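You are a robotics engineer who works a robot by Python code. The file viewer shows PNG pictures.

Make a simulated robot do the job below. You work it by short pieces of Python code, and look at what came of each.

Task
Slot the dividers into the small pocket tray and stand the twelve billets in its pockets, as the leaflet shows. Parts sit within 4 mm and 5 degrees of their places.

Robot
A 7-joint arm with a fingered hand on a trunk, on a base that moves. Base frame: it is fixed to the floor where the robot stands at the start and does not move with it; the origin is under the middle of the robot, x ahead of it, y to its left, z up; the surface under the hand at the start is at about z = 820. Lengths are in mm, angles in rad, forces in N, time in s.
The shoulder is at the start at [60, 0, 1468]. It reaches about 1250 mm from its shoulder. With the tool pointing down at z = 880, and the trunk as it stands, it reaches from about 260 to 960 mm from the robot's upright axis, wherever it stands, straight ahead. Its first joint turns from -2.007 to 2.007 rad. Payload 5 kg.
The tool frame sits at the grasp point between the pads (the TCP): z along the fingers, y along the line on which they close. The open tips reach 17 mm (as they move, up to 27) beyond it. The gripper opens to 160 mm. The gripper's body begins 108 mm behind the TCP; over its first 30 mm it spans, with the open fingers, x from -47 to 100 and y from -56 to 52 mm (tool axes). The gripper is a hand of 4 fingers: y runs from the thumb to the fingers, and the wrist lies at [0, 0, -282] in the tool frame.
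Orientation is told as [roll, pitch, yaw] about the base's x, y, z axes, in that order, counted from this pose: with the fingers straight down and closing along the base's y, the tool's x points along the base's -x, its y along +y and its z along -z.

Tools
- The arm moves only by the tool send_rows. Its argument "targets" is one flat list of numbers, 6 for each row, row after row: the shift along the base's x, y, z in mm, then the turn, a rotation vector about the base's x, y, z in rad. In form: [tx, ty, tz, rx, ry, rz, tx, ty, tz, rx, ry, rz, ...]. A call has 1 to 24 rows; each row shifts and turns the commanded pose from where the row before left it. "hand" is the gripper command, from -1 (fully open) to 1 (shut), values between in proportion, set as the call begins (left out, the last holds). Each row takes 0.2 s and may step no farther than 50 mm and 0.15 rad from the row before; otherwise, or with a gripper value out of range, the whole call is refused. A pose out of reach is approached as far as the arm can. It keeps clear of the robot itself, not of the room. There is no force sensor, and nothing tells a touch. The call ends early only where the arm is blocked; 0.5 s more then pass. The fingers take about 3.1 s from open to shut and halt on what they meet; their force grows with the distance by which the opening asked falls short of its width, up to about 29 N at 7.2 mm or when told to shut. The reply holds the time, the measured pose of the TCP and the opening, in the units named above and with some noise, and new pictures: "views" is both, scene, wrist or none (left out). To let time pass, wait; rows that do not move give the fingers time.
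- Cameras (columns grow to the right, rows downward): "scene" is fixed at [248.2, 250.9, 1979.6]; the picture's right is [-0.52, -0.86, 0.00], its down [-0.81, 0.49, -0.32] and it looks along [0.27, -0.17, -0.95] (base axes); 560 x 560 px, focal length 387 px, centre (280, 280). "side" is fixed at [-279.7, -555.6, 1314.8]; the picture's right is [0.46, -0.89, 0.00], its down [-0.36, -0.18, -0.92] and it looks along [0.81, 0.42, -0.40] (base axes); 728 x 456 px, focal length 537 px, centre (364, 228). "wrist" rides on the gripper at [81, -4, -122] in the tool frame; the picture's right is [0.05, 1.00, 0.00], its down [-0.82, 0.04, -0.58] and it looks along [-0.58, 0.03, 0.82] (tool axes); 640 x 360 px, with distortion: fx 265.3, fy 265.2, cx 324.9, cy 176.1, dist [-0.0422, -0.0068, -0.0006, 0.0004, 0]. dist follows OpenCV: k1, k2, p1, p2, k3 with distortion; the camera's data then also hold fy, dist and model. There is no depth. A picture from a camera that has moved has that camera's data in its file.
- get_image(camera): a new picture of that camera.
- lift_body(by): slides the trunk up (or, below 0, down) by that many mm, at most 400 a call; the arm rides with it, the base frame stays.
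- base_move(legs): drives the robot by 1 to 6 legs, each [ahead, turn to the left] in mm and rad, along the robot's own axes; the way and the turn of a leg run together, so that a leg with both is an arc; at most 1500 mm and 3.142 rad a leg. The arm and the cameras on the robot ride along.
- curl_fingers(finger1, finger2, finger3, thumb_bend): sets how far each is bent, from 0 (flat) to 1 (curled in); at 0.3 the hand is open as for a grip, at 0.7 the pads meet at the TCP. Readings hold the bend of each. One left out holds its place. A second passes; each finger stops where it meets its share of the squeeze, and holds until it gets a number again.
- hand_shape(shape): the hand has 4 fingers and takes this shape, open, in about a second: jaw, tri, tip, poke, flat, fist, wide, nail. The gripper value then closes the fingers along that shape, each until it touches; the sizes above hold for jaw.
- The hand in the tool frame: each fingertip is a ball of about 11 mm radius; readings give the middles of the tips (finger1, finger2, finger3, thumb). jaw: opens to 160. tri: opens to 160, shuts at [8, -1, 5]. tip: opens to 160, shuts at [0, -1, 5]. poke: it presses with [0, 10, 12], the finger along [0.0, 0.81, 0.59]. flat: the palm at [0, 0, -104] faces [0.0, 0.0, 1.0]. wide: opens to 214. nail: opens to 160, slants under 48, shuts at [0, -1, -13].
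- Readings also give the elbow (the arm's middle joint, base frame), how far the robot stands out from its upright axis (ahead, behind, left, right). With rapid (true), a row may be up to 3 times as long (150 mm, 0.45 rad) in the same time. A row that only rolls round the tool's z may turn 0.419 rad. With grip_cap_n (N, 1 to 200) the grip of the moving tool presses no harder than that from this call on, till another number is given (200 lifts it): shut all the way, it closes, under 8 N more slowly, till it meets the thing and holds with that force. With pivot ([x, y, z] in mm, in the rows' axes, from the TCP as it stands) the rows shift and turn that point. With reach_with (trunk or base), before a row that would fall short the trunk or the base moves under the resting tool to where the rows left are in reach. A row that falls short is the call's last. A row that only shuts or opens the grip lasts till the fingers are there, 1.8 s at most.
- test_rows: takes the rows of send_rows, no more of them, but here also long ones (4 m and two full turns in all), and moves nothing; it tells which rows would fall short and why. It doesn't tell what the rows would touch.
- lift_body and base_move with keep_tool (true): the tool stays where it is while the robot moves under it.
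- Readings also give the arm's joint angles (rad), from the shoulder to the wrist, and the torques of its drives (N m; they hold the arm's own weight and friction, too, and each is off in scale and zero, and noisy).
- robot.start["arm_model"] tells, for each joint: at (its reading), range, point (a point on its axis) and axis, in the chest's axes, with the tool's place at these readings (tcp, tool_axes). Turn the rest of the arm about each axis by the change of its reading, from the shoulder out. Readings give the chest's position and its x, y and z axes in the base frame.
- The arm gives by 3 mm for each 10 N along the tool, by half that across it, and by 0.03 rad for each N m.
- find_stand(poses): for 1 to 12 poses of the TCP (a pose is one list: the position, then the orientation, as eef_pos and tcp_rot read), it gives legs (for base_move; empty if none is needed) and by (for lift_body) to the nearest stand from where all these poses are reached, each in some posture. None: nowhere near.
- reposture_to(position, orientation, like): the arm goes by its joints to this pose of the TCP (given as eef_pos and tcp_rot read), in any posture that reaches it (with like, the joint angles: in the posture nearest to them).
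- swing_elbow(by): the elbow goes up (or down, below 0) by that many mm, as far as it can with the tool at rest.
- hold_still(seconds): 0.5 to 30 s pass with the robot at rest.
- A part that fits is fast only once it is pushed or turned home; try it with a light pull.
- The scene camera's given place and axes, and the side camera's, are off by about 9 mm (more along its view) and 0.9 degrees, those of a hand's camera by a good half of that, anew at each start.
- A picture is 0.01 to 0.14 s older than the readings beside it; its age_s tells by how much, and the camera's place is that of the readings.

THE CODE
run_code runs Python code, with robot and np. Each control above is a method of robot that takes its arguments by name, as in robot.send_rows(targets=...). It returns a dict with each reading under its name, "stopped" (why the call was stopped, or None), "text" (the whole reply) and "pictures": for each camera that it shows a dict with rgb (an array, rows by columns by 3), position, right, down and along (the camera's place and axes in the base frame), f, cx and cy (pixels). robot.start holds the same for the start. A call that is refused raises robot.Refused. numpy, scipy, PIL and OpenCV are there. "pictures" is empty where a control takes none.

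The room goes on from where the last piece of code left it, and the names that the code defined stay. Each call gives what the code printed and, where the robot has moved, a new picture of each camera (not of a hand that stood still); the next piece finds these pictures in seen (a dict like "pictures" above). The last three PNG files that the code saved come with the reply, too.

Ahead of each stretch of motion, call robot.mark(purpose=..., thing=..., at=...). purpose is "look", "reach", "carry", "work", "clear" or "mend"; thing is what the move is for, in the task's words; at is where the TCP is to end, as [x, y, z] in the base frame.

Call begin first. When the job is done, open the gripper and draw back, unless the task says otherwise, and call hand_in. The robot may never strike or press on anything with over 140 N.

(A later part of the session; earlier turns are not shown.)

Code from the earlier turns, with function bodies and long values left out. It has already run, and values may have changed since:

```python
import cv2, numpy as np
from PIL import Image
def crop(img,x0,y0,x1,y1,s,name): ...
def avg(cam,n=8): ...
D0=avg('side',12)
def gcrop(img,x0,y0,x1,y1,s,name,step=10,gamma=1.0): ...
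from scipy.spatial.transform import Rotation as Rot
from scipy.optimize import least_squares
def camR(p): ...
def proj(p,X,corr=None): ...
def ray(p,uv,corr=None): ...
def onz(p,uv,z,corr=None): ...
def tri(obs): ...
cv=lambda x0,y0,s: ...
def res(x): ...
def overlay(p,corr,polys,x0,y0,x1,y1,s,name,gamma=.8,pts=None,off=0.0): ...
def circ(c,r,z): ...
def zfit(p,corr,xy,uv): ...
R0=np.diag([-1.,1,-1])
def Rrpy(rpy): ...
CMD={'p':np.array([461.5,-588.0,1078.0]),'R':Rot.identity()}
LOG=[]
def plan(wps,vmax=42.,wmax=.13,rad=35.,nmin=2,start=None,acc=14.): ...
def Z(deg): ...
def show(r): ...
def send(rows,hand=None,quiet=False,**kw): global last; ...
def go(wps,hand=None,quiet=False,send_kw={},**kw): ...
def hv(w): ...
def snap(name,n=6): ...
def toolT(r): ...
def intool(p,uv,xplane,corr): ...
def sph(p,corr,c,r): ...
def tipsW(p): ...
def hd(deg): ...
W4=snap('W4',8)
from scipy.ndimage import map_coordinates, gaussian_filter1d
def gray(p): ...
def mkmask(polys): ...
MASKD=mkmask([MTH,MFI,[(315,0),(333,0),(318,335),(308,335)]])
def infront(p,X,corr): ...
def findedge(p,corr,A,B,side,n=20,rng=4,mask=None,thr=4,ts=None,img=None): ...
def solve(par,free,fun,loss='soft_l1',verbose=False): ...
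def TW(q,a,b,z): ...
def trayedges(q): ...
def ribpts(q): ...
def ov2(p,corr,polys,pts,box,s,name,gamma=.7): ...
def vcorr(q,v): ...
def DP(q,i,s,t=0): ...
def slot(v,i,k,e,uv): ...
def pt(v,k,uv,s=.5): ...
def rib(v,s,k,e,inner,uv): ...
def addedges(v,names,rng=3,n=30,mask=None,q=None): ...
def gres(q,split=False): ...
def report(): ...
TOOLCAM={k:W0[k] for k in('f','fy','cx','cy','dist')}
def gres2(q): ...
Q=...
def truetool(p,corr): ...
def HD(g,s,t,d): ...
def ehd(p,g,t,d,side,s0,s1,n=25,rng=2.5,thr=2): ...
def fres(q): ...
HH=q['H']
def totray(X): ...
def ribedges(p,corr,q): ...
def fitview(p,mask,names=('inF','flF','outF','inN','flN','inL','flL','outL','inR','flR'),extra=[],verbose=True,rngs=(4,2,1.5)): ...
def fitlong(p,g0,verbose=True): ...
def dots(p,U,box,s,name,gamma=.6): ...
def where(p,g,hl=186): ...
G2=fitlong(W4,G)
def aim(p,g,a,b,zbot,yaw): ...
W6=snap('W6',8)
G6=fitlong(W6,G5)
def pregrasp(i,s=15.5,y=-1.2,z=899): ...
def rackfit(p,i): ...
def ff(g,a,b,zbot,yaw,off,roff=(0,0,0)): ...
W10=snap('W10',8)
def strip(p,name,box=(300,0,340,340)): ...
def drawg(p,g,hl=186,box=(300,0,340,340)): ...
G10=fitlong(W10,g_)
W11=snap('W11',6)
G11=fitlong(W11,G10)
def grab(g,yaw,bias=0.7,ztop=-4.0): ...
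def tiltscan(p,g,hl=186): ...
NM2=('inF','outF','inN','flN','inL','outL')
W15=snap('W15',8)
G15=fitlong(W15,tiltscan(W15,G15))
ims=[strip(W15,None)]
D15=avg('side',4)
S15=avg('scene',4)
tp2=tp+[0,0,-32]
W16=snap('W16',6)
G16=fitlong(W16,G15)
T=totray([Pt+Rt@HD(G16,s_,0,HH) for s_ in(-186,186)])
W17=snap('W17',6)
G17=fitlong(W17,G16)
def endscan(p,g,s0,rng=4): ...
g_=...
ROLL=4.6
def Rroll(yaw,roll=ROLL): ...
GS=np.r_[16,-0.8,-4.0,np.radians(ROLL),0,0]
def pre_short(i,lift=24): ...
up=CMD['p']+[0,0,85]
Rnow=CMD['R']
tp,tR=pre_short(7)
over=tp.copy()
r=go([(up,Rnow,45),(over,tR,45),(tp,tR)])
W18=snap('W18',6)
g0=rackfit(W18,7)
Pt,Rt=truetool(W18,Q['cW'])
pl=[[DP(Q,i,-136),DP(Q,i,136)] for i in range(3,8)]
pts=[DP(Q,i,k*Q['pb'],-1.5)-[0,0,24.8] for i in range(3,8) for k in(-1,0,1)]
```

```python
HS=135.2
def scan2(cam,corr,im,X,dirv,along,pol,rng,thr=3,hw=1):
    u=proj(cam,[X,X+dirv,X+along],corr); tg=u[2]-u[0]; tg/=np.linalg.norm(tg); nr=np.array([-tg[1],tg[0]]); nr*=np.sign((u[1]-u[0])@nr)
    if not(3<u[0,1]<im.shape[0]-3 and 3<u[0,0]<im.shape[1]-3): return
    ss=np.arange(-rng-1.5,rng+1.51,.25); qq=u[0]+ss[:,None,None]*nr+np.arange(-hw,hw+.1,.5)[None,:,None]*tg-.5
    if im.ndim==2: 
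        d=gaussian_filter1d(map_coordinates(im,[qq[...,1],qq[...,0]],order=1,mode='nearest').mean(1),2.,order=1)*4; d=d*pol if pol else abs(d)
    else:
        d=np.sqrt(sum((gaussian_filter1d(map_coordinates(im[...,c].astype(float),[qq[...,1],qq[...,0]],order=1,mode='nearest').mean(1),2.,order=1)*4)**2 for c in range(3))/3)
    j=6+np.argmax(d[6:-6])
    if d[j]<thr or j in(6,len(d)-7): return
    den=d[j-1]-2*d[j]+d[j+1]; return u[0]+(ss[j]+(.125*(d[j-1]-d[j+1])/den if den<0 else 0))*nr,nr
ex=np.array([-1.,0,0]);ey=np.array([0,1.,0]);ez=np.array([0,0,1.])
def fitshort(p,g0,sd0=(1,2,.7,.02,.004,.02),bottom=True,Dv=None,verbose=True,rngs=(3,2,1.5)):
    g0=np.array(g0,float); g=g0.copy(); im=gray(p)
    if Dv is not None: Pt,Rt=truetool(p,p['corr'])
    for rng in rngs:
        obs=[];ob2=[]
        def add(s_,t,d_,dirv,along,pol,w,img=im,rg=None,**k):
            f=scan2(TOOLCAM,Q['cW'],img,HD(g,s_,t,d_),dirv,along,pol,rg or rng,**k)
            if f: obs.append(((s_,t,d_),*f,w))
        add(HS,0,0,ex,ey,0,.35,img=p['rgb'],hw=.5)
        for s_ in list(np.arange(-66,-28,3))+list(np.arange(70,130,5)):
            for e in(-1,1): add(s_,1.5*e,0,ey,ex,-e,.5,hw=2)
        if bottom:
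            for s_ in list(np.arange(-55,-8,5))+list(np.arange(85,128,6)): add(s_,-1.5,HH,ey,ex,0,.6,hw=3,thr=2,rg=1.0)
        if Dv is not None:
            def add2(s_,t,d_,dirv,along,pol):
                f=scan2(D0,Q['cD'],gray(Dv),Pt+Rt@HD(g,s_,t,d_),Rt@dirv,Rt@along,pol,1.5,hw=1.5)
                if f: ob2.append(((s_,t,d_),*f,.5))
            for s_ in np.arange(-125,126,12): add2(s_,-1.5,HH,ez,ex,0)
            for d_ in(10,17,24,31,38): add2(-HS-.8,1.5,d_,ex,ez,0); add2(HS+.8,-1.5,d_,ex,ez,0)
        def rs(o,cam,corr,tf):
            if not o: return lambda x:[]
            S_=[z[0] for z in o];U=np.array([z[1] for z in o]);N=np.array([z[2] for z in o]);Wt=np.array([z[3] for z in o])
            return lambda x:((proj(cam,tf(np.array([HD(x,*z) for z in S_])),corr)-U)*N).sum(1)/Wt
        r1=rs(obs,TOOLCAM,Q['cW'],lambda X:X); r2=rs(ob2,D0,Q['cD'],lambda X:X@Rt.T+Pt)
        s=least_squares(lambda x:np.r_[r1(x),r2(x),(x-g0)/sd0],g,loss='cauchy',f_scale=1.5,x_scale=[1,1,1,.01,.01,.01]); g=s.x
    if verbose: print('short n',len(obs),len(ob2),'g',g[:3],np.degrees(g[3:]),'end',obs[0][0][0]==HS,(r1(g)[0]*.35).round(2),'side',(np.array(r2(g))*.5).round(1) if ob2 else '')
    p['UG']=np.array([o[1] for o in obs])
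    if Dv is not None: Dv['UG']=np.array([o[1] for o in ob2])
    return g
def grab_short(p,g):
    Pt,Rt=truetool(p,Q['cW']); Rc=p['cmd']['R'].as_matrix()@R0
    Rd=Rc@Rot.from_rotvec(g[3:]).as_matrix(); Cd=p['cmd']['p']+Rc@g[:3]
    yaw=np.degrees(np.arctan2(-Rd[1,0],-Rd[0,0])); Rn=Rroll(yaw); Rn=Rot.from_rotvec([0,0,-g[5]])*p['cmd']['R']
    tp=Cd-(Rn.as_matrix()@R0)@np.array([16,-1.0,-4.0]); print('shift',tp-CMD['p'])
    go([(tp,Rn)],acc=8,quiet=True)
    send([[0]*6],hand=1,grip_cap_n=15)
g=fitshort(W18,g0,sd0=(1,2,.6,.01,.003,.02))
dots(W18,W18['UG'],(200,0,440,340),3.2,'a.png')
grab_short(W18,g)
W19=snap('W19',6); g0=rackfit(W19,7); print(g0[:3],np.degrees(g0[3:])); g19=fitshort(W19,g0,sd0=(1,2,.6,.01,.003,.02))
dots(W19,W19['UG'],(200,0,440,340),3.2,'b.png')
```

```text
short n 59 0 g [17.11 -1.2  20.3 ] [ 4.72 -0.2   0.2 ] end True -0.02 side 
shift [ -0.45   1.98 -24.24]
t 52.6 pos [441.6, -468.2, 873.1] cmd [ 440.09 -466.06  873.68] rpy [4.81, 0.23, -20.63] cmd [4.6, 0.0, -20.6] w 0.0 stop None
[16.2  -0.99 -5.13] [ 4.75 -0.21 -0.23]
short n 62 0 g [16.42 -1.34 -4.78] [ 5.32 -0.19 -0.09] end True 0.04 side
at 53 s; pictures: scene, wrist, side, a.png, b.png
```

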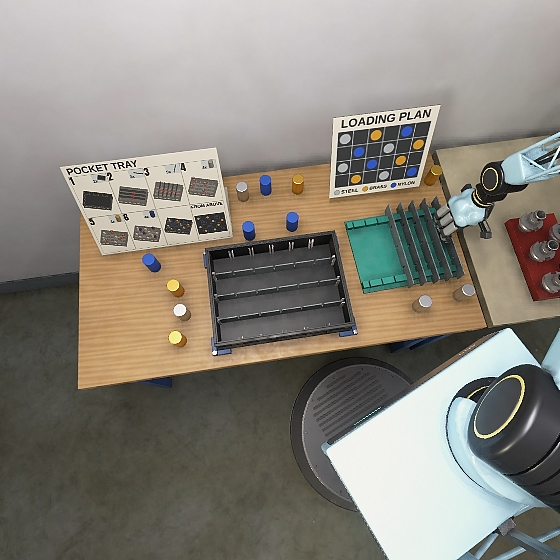

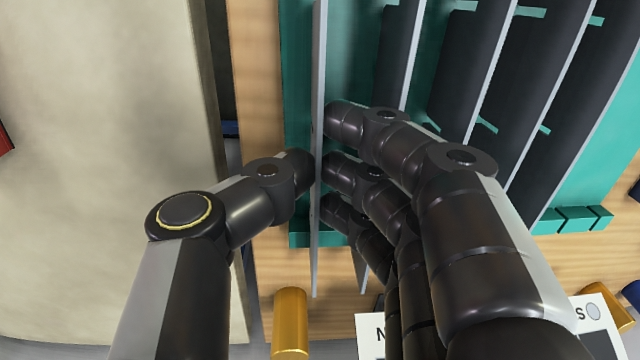

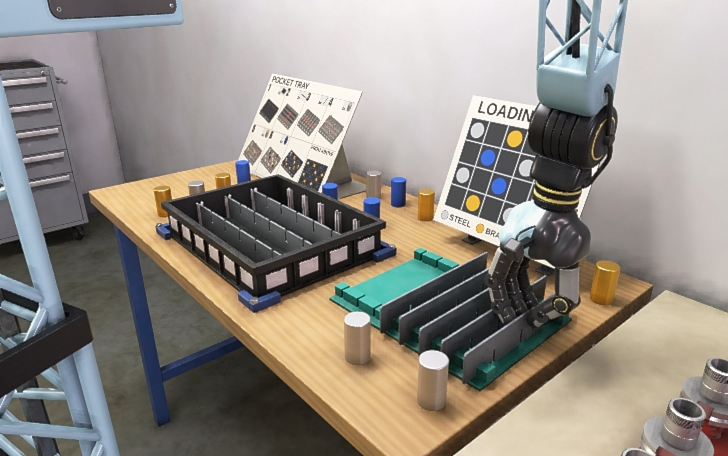

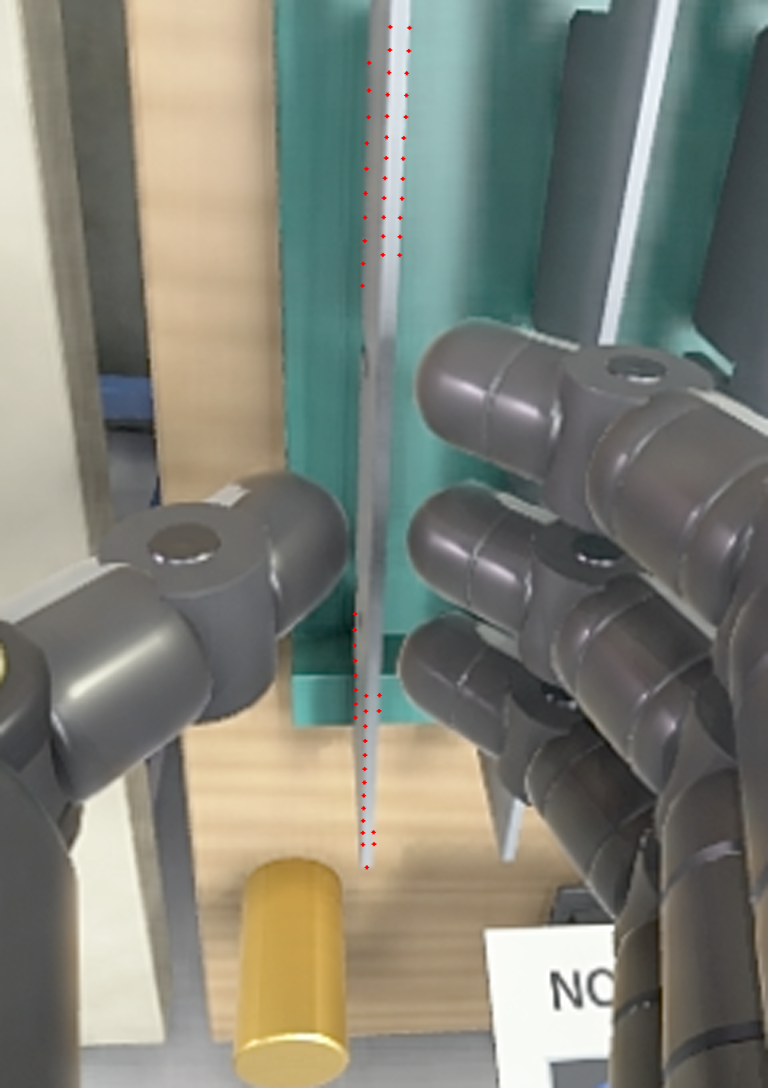

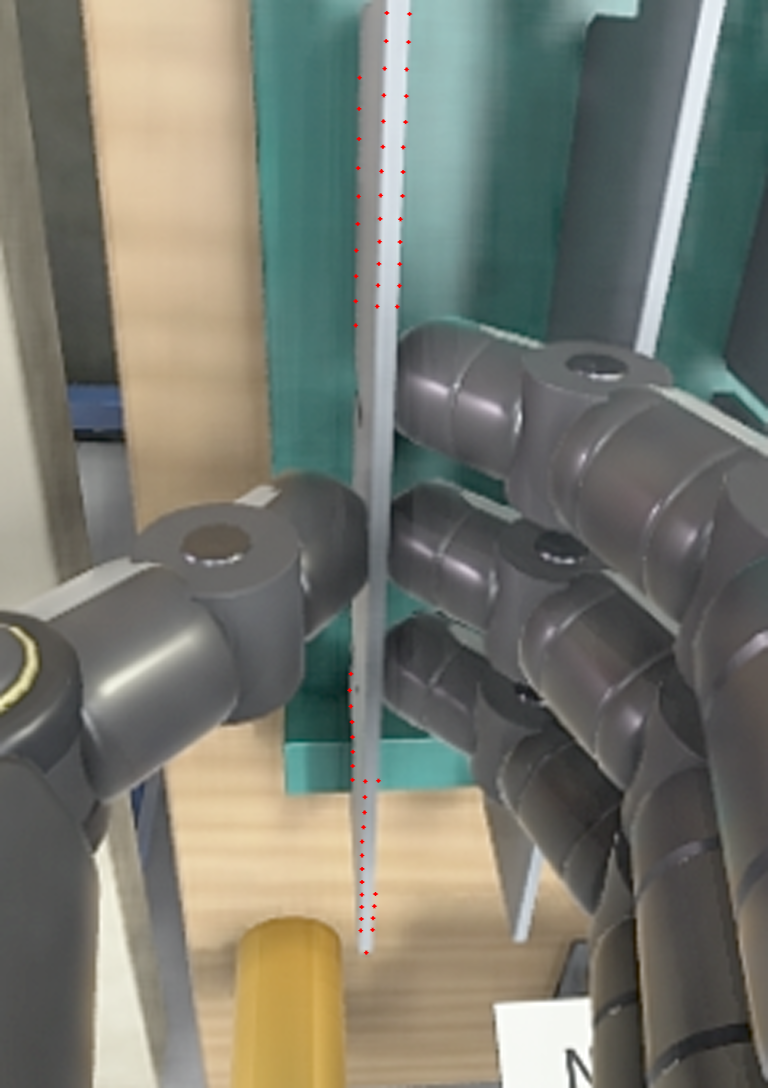

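```python
SY=Q['ty']-90
def longedges():
    out=[]; A,Bn=hd(Q['ty']); B=-Bn
    for k in(-1,0,1):
        for j in range(-3,3):
            for e in(-1,1): out.append((TW(Q,j*Q['pa']+8,k*Q['pb']+1.5*e,Q['zf']+HH),TW(Q,(j+1)*Q['pa']-8,k*Q['pb']+1.5*e,Q['zf']+HH),-e*B,4))
    return out
NS=('inF','outF','inL','outL','inR','outR')
def carry_short(g,k,name,off=np.array([-.7,-0.3,-0.4])):
    tp,tR=ff(g,k*Q['pa']+.3,0,902,SY,off,(-0.1,-0.1,0.0))
    robot.mark(purpose='carry',thing=name,at=[tp[0],tp[1],871])
    up=CMD['p'].copy(); up[2]=975; mid=tp.copy(); mid[2]=975
    r=go([(up,CMD['R'],30),(mid,tR,30),(tp,tR)],acc=10); print(r['joint angles'])
def meas_short(name,g,side=True,sd0=(1,1,.7,.02,.005,.02),png='a.png'):
    p=snap(name,8); fitview(p,MASKD,names=NS,extra=longedges()); Dv=avg('side',4) if side else None
    g=fitshort(p,g,sd0=sd0,Dv=Dv); Pt,Rt=where(p,g,136)
    dots(p,np.r_[p['U'],p['UG']],(60,0,580,360),3,png); p['Dv']=Dv
    if side:
        c=proj(D0,Pt,Q['cD'])[0].astype(int); pl=[[Pt+Rt@HD(g,*z) for z in [(-136,-1.5,0),(136,-1.5,0),(136,-1.5,HH),(-136,-1.5,HH),(-136,-1.5,0)]]]
        ov2(Dv,Q['cD'],pl,None,(c[0]-80,c[1]-30,c[0]+60,c[1]+55),9,'b.png')
    return p,g
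carry_short(g19,2,'short divider 1')
W20,g20=meas_short('W20',g19)
```

```text
t 57.7 pos [616.5, 198.2, 946.9] cmd [618.28 199.13 947.97] rpy [5.44, 0.06, -22.46] cmd [5.26, 0.06, -22.63] w 0.0 stop None
[-0.208, 1.063, 0.117, 1.922, -0.244, 0.11, -0.674]
view fit n 144 med|e| 0.14 d [ 3.51 -2.04  1.76] [-0.49 -0.06  0.09]
short n 62 28 g [15.39 -0.99 -4.97] [ 6.16  0.22 -0.07] end True -0.02 side [ 0.2  0.2  0.   0.5  0.2  0.1  0.1  0.1 -0.5 -0.7  0.1  0.  -0.   0.7  0.2 -0.1  0.1 -0.2 -0.2 -0.3 -0.2  0.1 -0.1 -0.2  0.1 -0.4  0.4 -0.3]
tool [617.55 200.4  945.96] cmd [618.28 199.13 947.97] [  5.39  -0.42 -22.5 ]
top [ 127.24 -135.64  950.22] [127.55   0.36 950.71] [127.86 136.36 951.21] 
bot [ 126.57 -135.46  899.96] [126.87   0.54 900.45] [127.18 136.54 900.95]
at 58 s; pictures: scene, wrist, side, a.png, b.png
```

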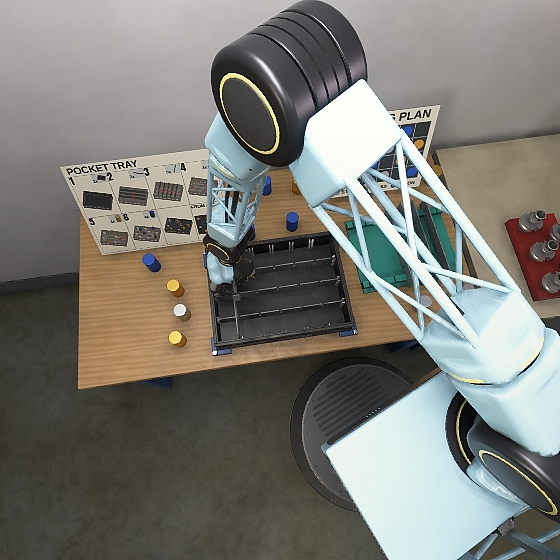

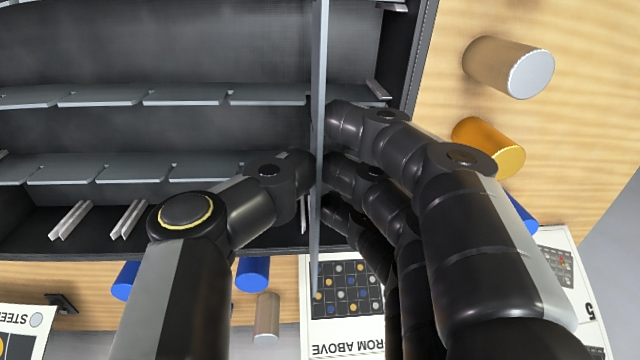

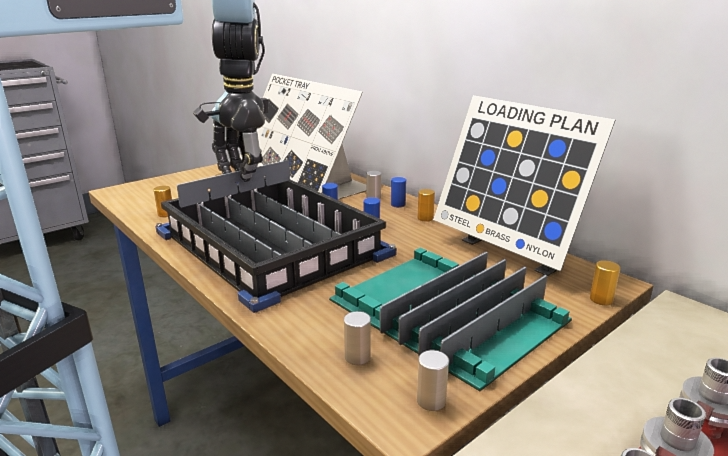

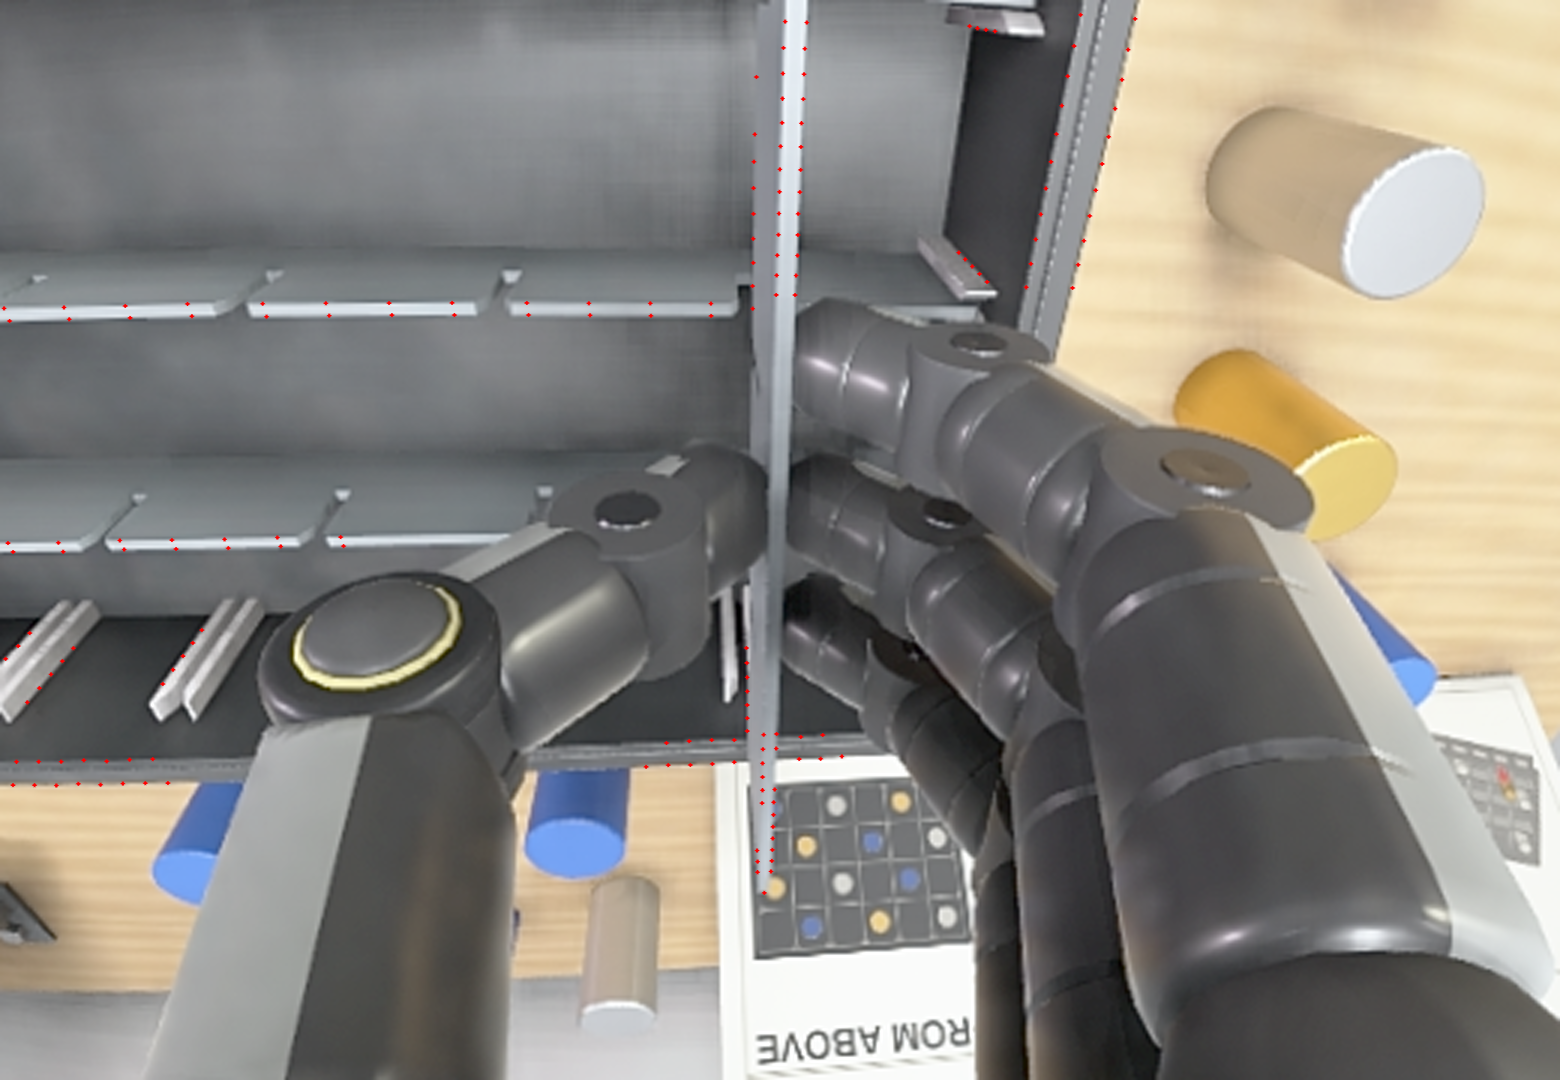

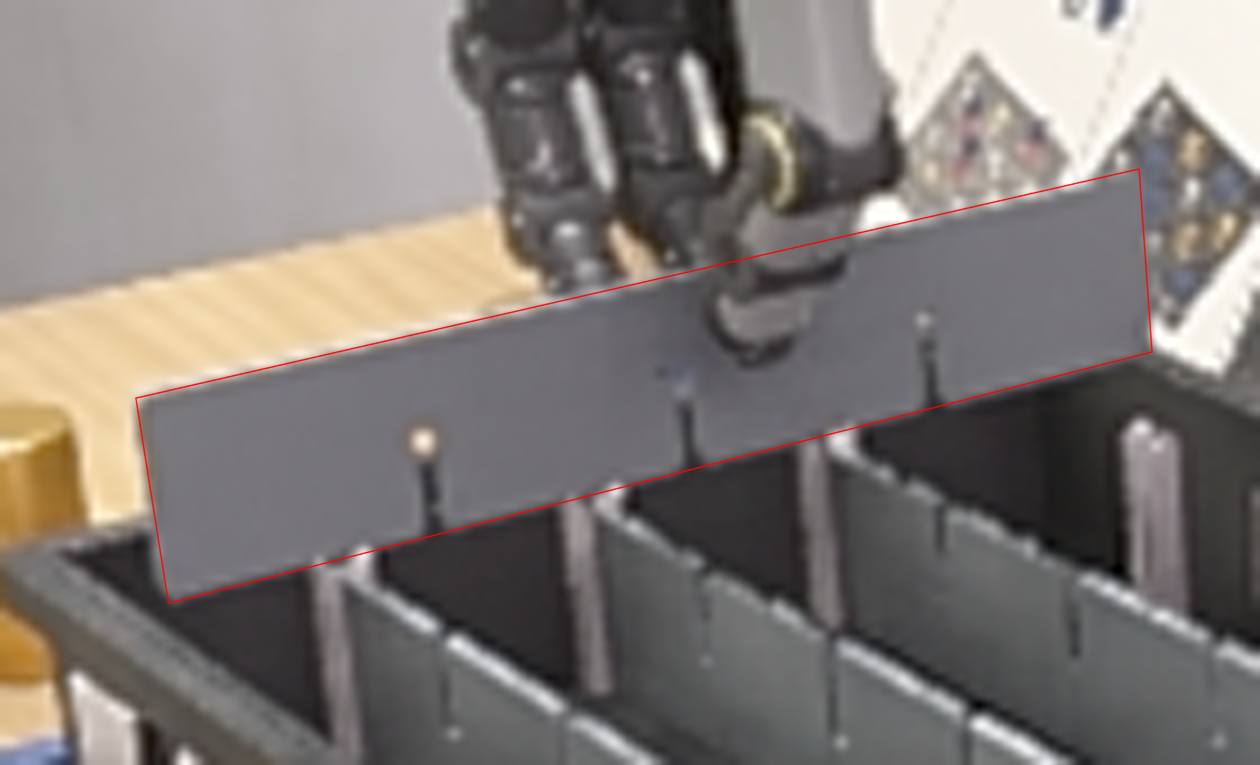

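```python
def slotcheck(p,corr=None):
    corr=p['corr'] if corr is None else corr; A,Bn=hd(Q['ty']); out={}
    for k in(-1,0,1):
        L_=[]
        for j in range(-2,3):
            for e in(-1,1):
                X=TW(Q,j*Q['pa']+e*Q['ms'],k*Q['pb'],Q['zf']+HH)
                if not infront(p,X[None],corr)[0]: continue
                u=proj(p,X,corr)[0]
                if not(4<u[0]<636 and 4<u[1]<356) or MASKD[int(u[1]),int(u[0])]: continue
                f=scan2(p,corr,gray(p),X,A,Bn,e,2.5,hw=.5)
                if f: L_.append((j,e,(totray(onz(p,f[0],Q['zf']+HH,corr))[0,0]-(j*Q['pa']+e*Q['ms'])).round(1)))
        print('row',k,[(a,b,float(c)) for a,b,c in L_])
slotcheck(W20)
print(proj(W20,[TW(Q,2*Q['pa']+e*5.6,Q['Wd']-8,Q['zrib']) for e in(-1,1)],W20['corr']))
ov2(W20,W20['corr'],[],np.r_[ribpts(Q),[TW(Q,j*Q['pa']+e*Q['ms'],k*Q['pb'],Q['zf']+HH) for j in range(-2,3) for e in(-1,1) for k in(-1,0,1)]],(200,0,420,260),5,'a.png')
```

```text
row -1 []
row 0 [(-1, -1, 1.4), (-1, 1, 1.2), (0, -1, 1.1), (0, 1, 1.0), (1, -1, 0.5), (1, 1, 0.6)]
row 1 [(-2, -1, 1.2), (-2, 1, 0.6), (-1, -1, 0.8), (-1, 1, 0.4), (0, -1, 0.7), (0, 1, 0.5)]
[[302.34 228.53]
 [313.29 228.1 ]]
at 58 s; pictures: a.png
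```

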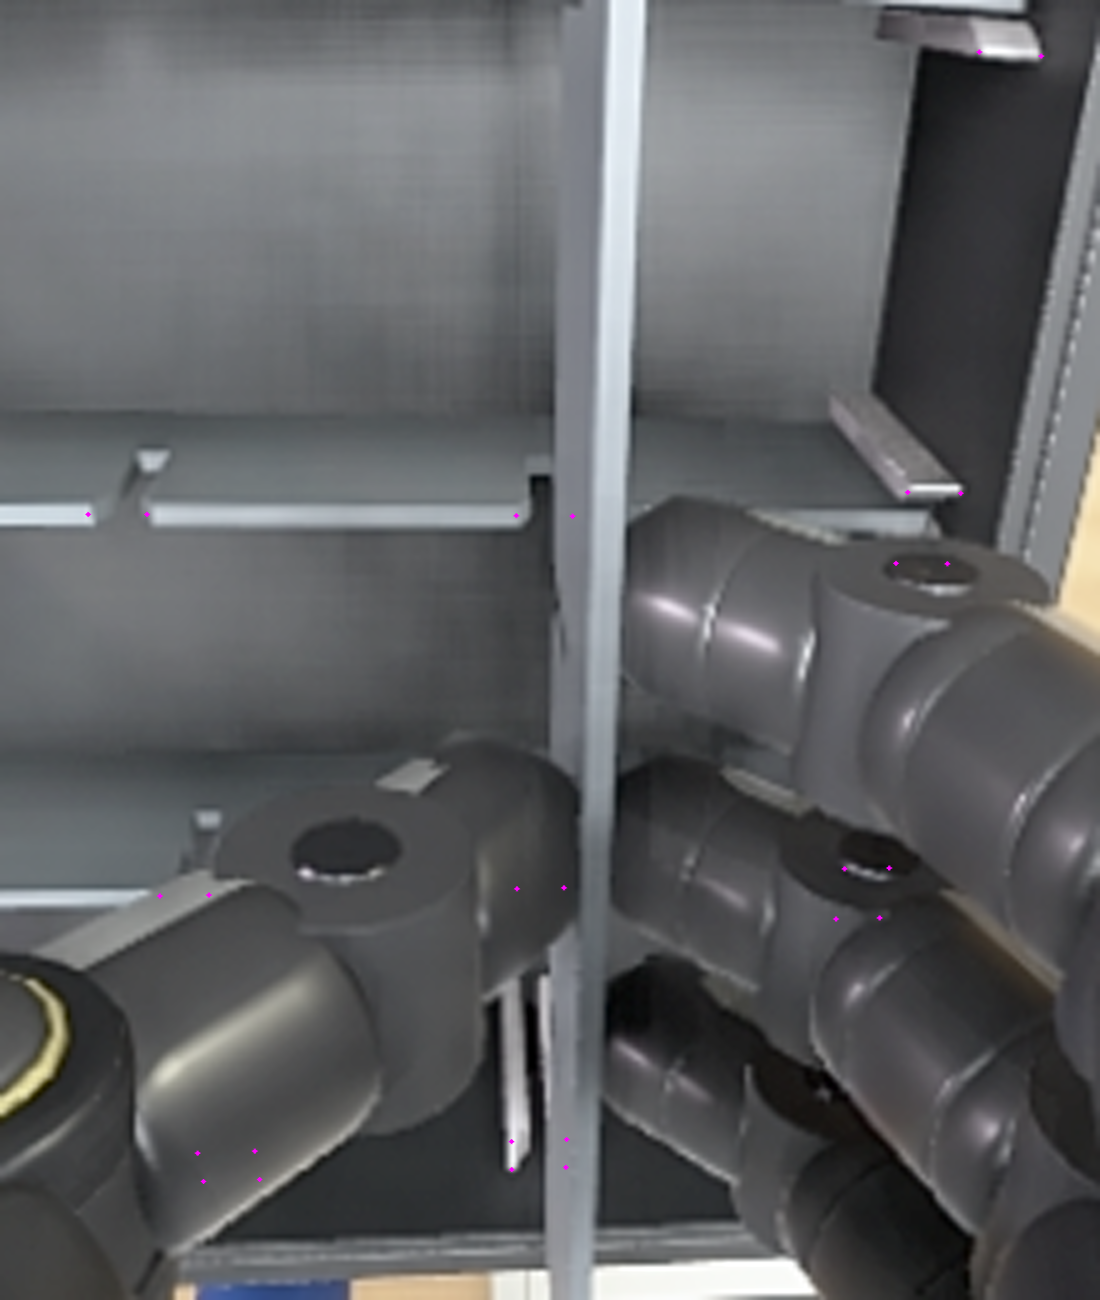

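```python
tp,tR=aim(W20,g20,2*Q['pa']+.5,0,897,SY); tp2=tp+[0,0,-33]; print(tp,tR.as_euler('xyz',degrees=True))
r=go([(tp,tR,1),(tp2,tR)],acc=3,vmax=7)
W21,g21=meas_short('W21',g20,side=False,sd0=(.5,1,.3,.02,.003,.02)); slotcheck(W21)
D21=avg('side',4); gcrop(D21['rgb'],160,140,320,250,8,'b.png',gamma=.7)
```

```text
[617.36 197.88 944.48] [  6.03   0.27 -22.76]
t 59.6 pos [615.2, 197.3, 917.8] cmd [617.36 197.88 911.48] rpy [5.84, 0.4, -22.75] cmd [6.03, 0.27, -22.76] w 0.0 stop None
view fit n 138 med|e| 0.14 d [ 2.73 -1.63  2.05] [-0.45  0.1  -0.1 ]
short n 67 0 g [15.39 -0.23 -4.95] [ 7.35  0.13 -0.96] end False -0.17 side 
tool [615.61 199.34 916.05] cmd [617.36 197.88 911.48] [  5.94  -0.13 -22.71]
top [ 124.69 -136.99  920.85] [126.59  -1.   920.92] [128.48 134.98 920.99] 
bot [ 123.46 -136.94  870.6 ] [125.35  -0.96 870.67] [127.25 135.03 870.75]
row -1 []
row 0 [(-1, -1, 1.6), (-1, 1, 1.3), (0, -1, 1.3), (0, 1, 1.1), (1, -1, 0.8), (1, 1, -0.2), (2, -1, 0.3)]
row 1 [(-1, -1, 0.8), (-1, 1, 0.7)]
at 60 s; pictures: scene, wrist, side, a.png, b.png
```

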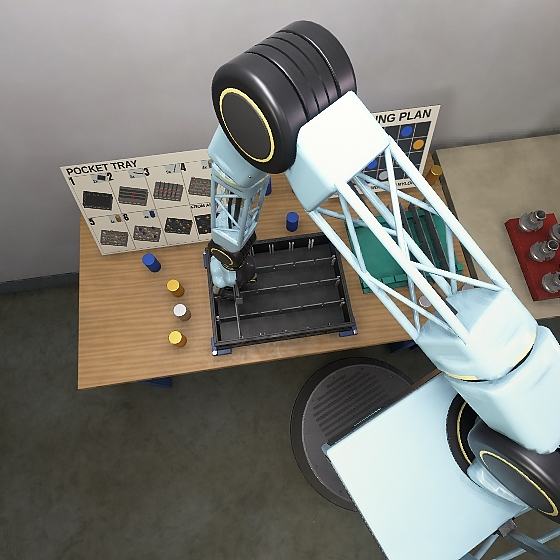

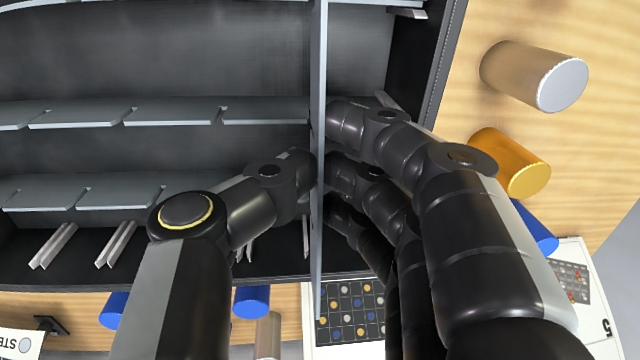

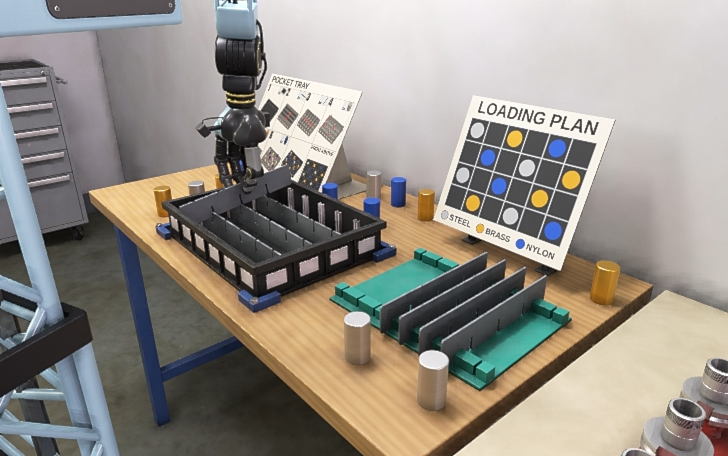

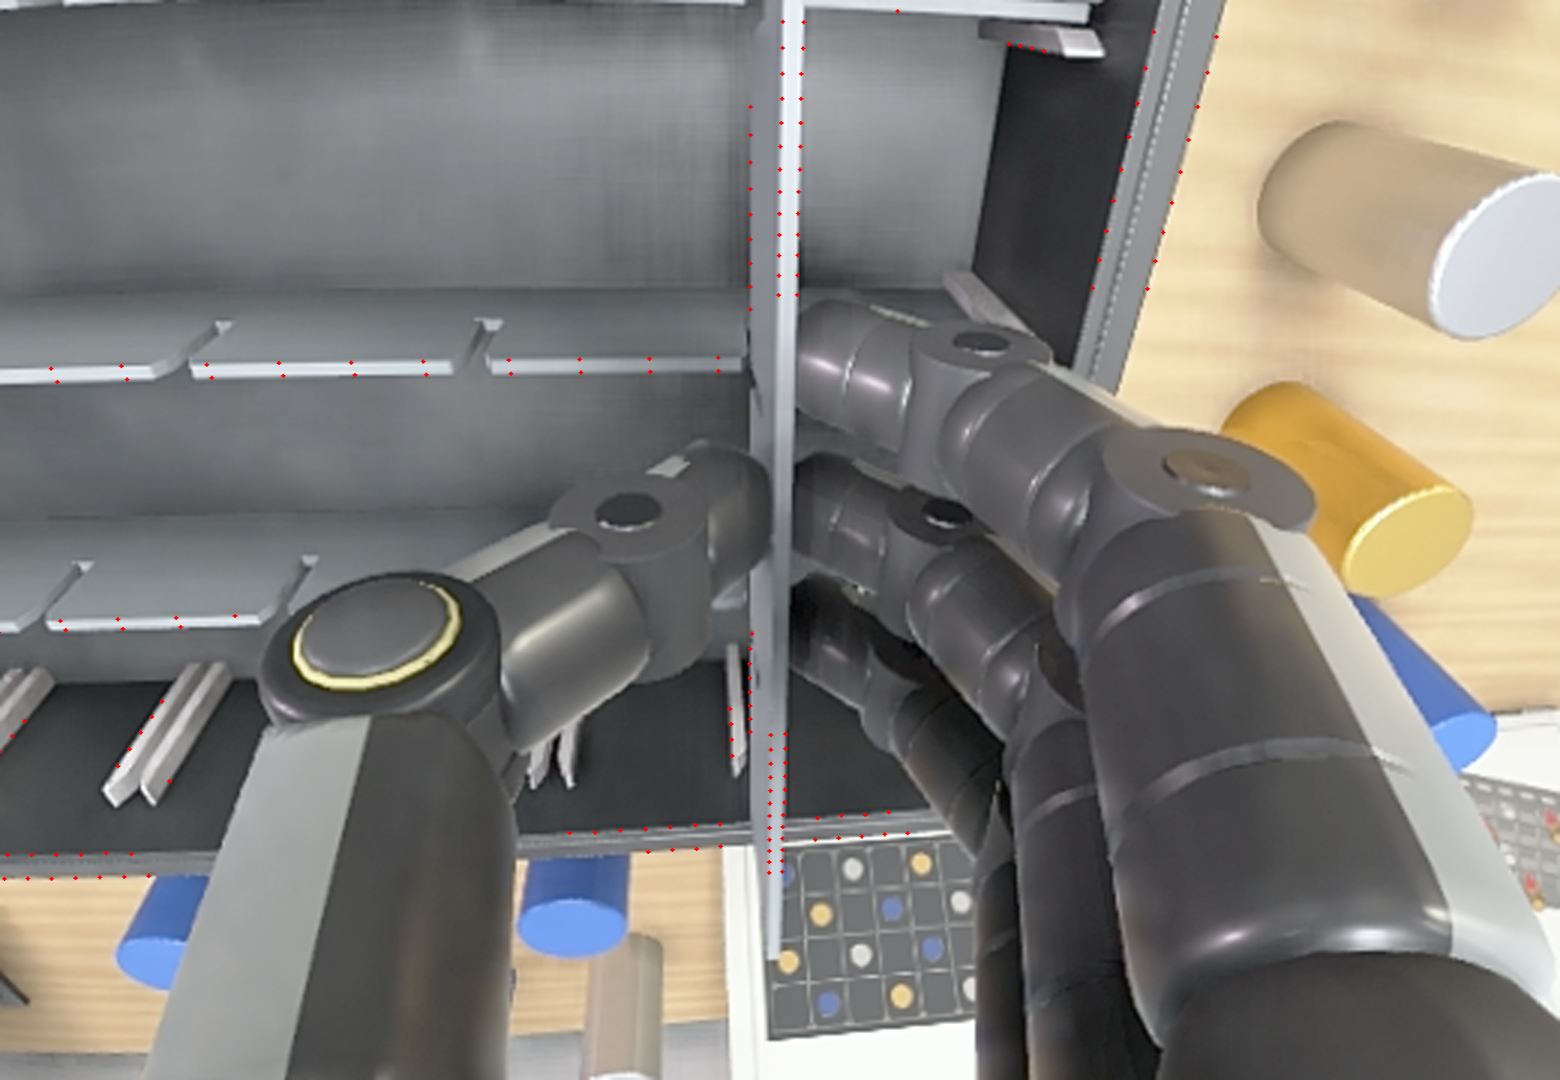

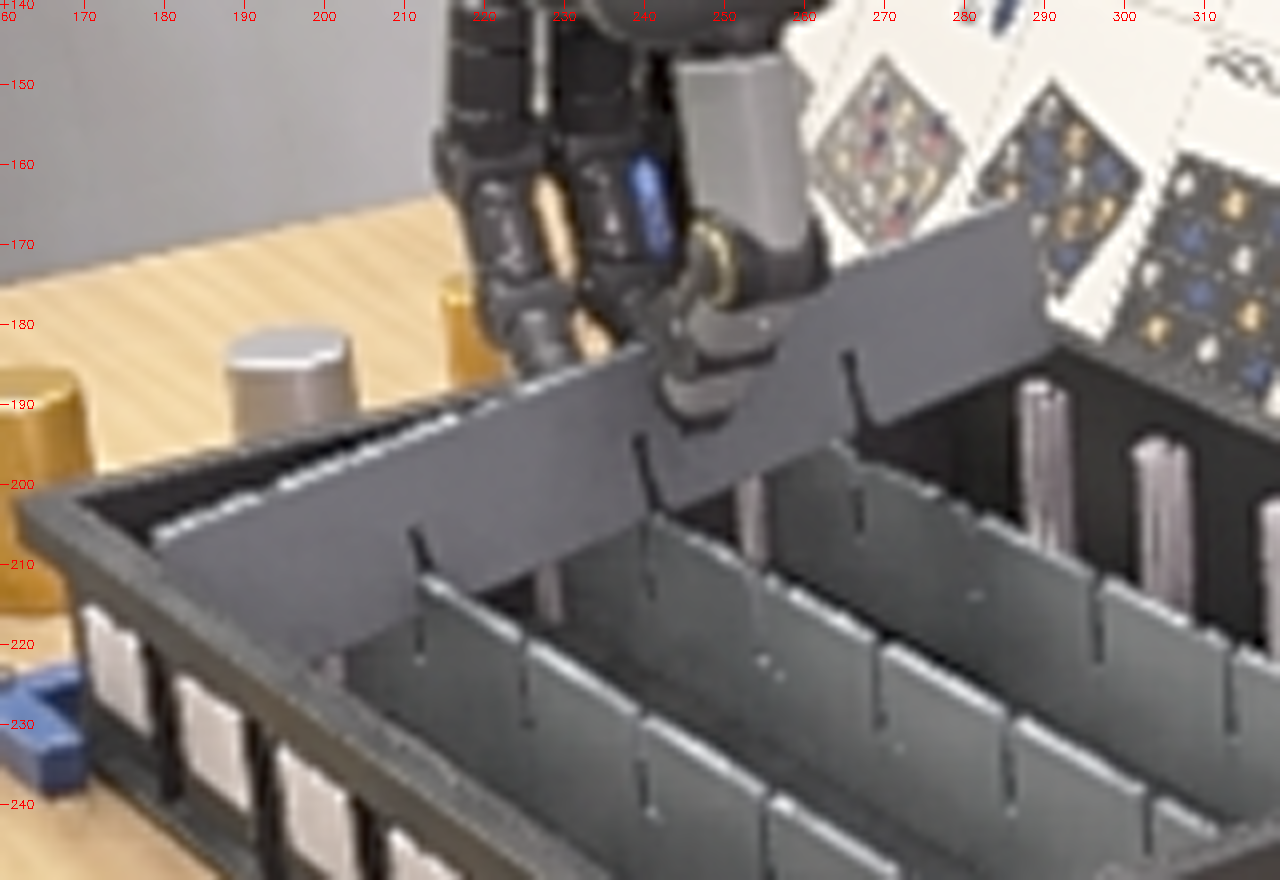

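```python
d8=cv(160,140,8); Pt,Rt=truetool(W21,W21['corr'])
def fr(x):
    g=x[:6]; r=[]
    for z,uv in [((-136.5,0,0),d8(153,535)),((136.5,-1.5,0),d8(1030,200)),((136.5,-1.5,HH),d8(1052,316+60)),((-69,-1.5,25),d8(416,528)),((0,-1.5,25),d8(641,436)),((69,-1.5,25),d8(849,353))]:
        if z[0]>100 and z[2]>1: continue
        r+=list((proj(D0,Pt+Rt@HD(g,*z),Q['cD'])[0]-uv)/.5)
    r+=list((proj(TOOLCAM,HD(g,HS,0,0),Q['cW'])[0]-[60+774/3,959/3])/.4)
    r+=[(g[1]-g21[1])/.5,(g[3]-g21[3])/.01,(g[5])/.02]
    return r
s=least_squares(fr,np.r_[g21[:4],-.17,0],x_scale=[1,1,1,.01,.01,.01]); gm=s.x; print(gm[:3],np.degrees(gm[3:]),np.round(s.fun,1))
where(W21,gm,137)
pl=[[Pt+Rt@HD(gm,*z) for z in [(-137,-1.5,0),(137,-1.5,0),(137,-1.5,HH),(-137,-1.5,HH),(-137,-1.5,0)]]]
ov2(D21,Q['cD'],pl+[trayedges(Q)['inF'][:2]],None,(170,150,310,235),10,'a.png')
gcrop(W20['Dv']['rgb'],270,150,305,195,20,'b.png',gamma=.7)
gcrop(W20['Dv']['rgb'],165,175,200,220,20,'c.png',gamma=.7)
print(last['joint torques'],LOG[-2][1]['joint torques'])
```

```text
[15.81 -0.05 -5.32] [ 7.36 -7.74 -0.34] [ 1.  -0.3 -1.  -0.6  0.3 -0.2 -0.4  0.4 -0.1  0.1 -0.3 -0.1  0.4  0.  -0.3]
tool [615.61 199.34 916.05] cmd [617.36 197.88 911.48] [  5.94  -0.13 -22.71]
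top [ 127.04 -137.13  902.54] [126.74  -1.42 921.31] [126.43 134.29 940.08] 
bot [ 125.77 -130.25  852.77] [125.47   5.46 871.54] [125.17 141.17 890.3 ]
[-2.64, -28.93, -3.82, -6.88, 0.35, -0.09, 0.32] [-3.51, -34.71, -1.43, -4.84, 0.51, 0.36, 0.33]
at 60 s; pictures: a.png, b.png, c.png
```

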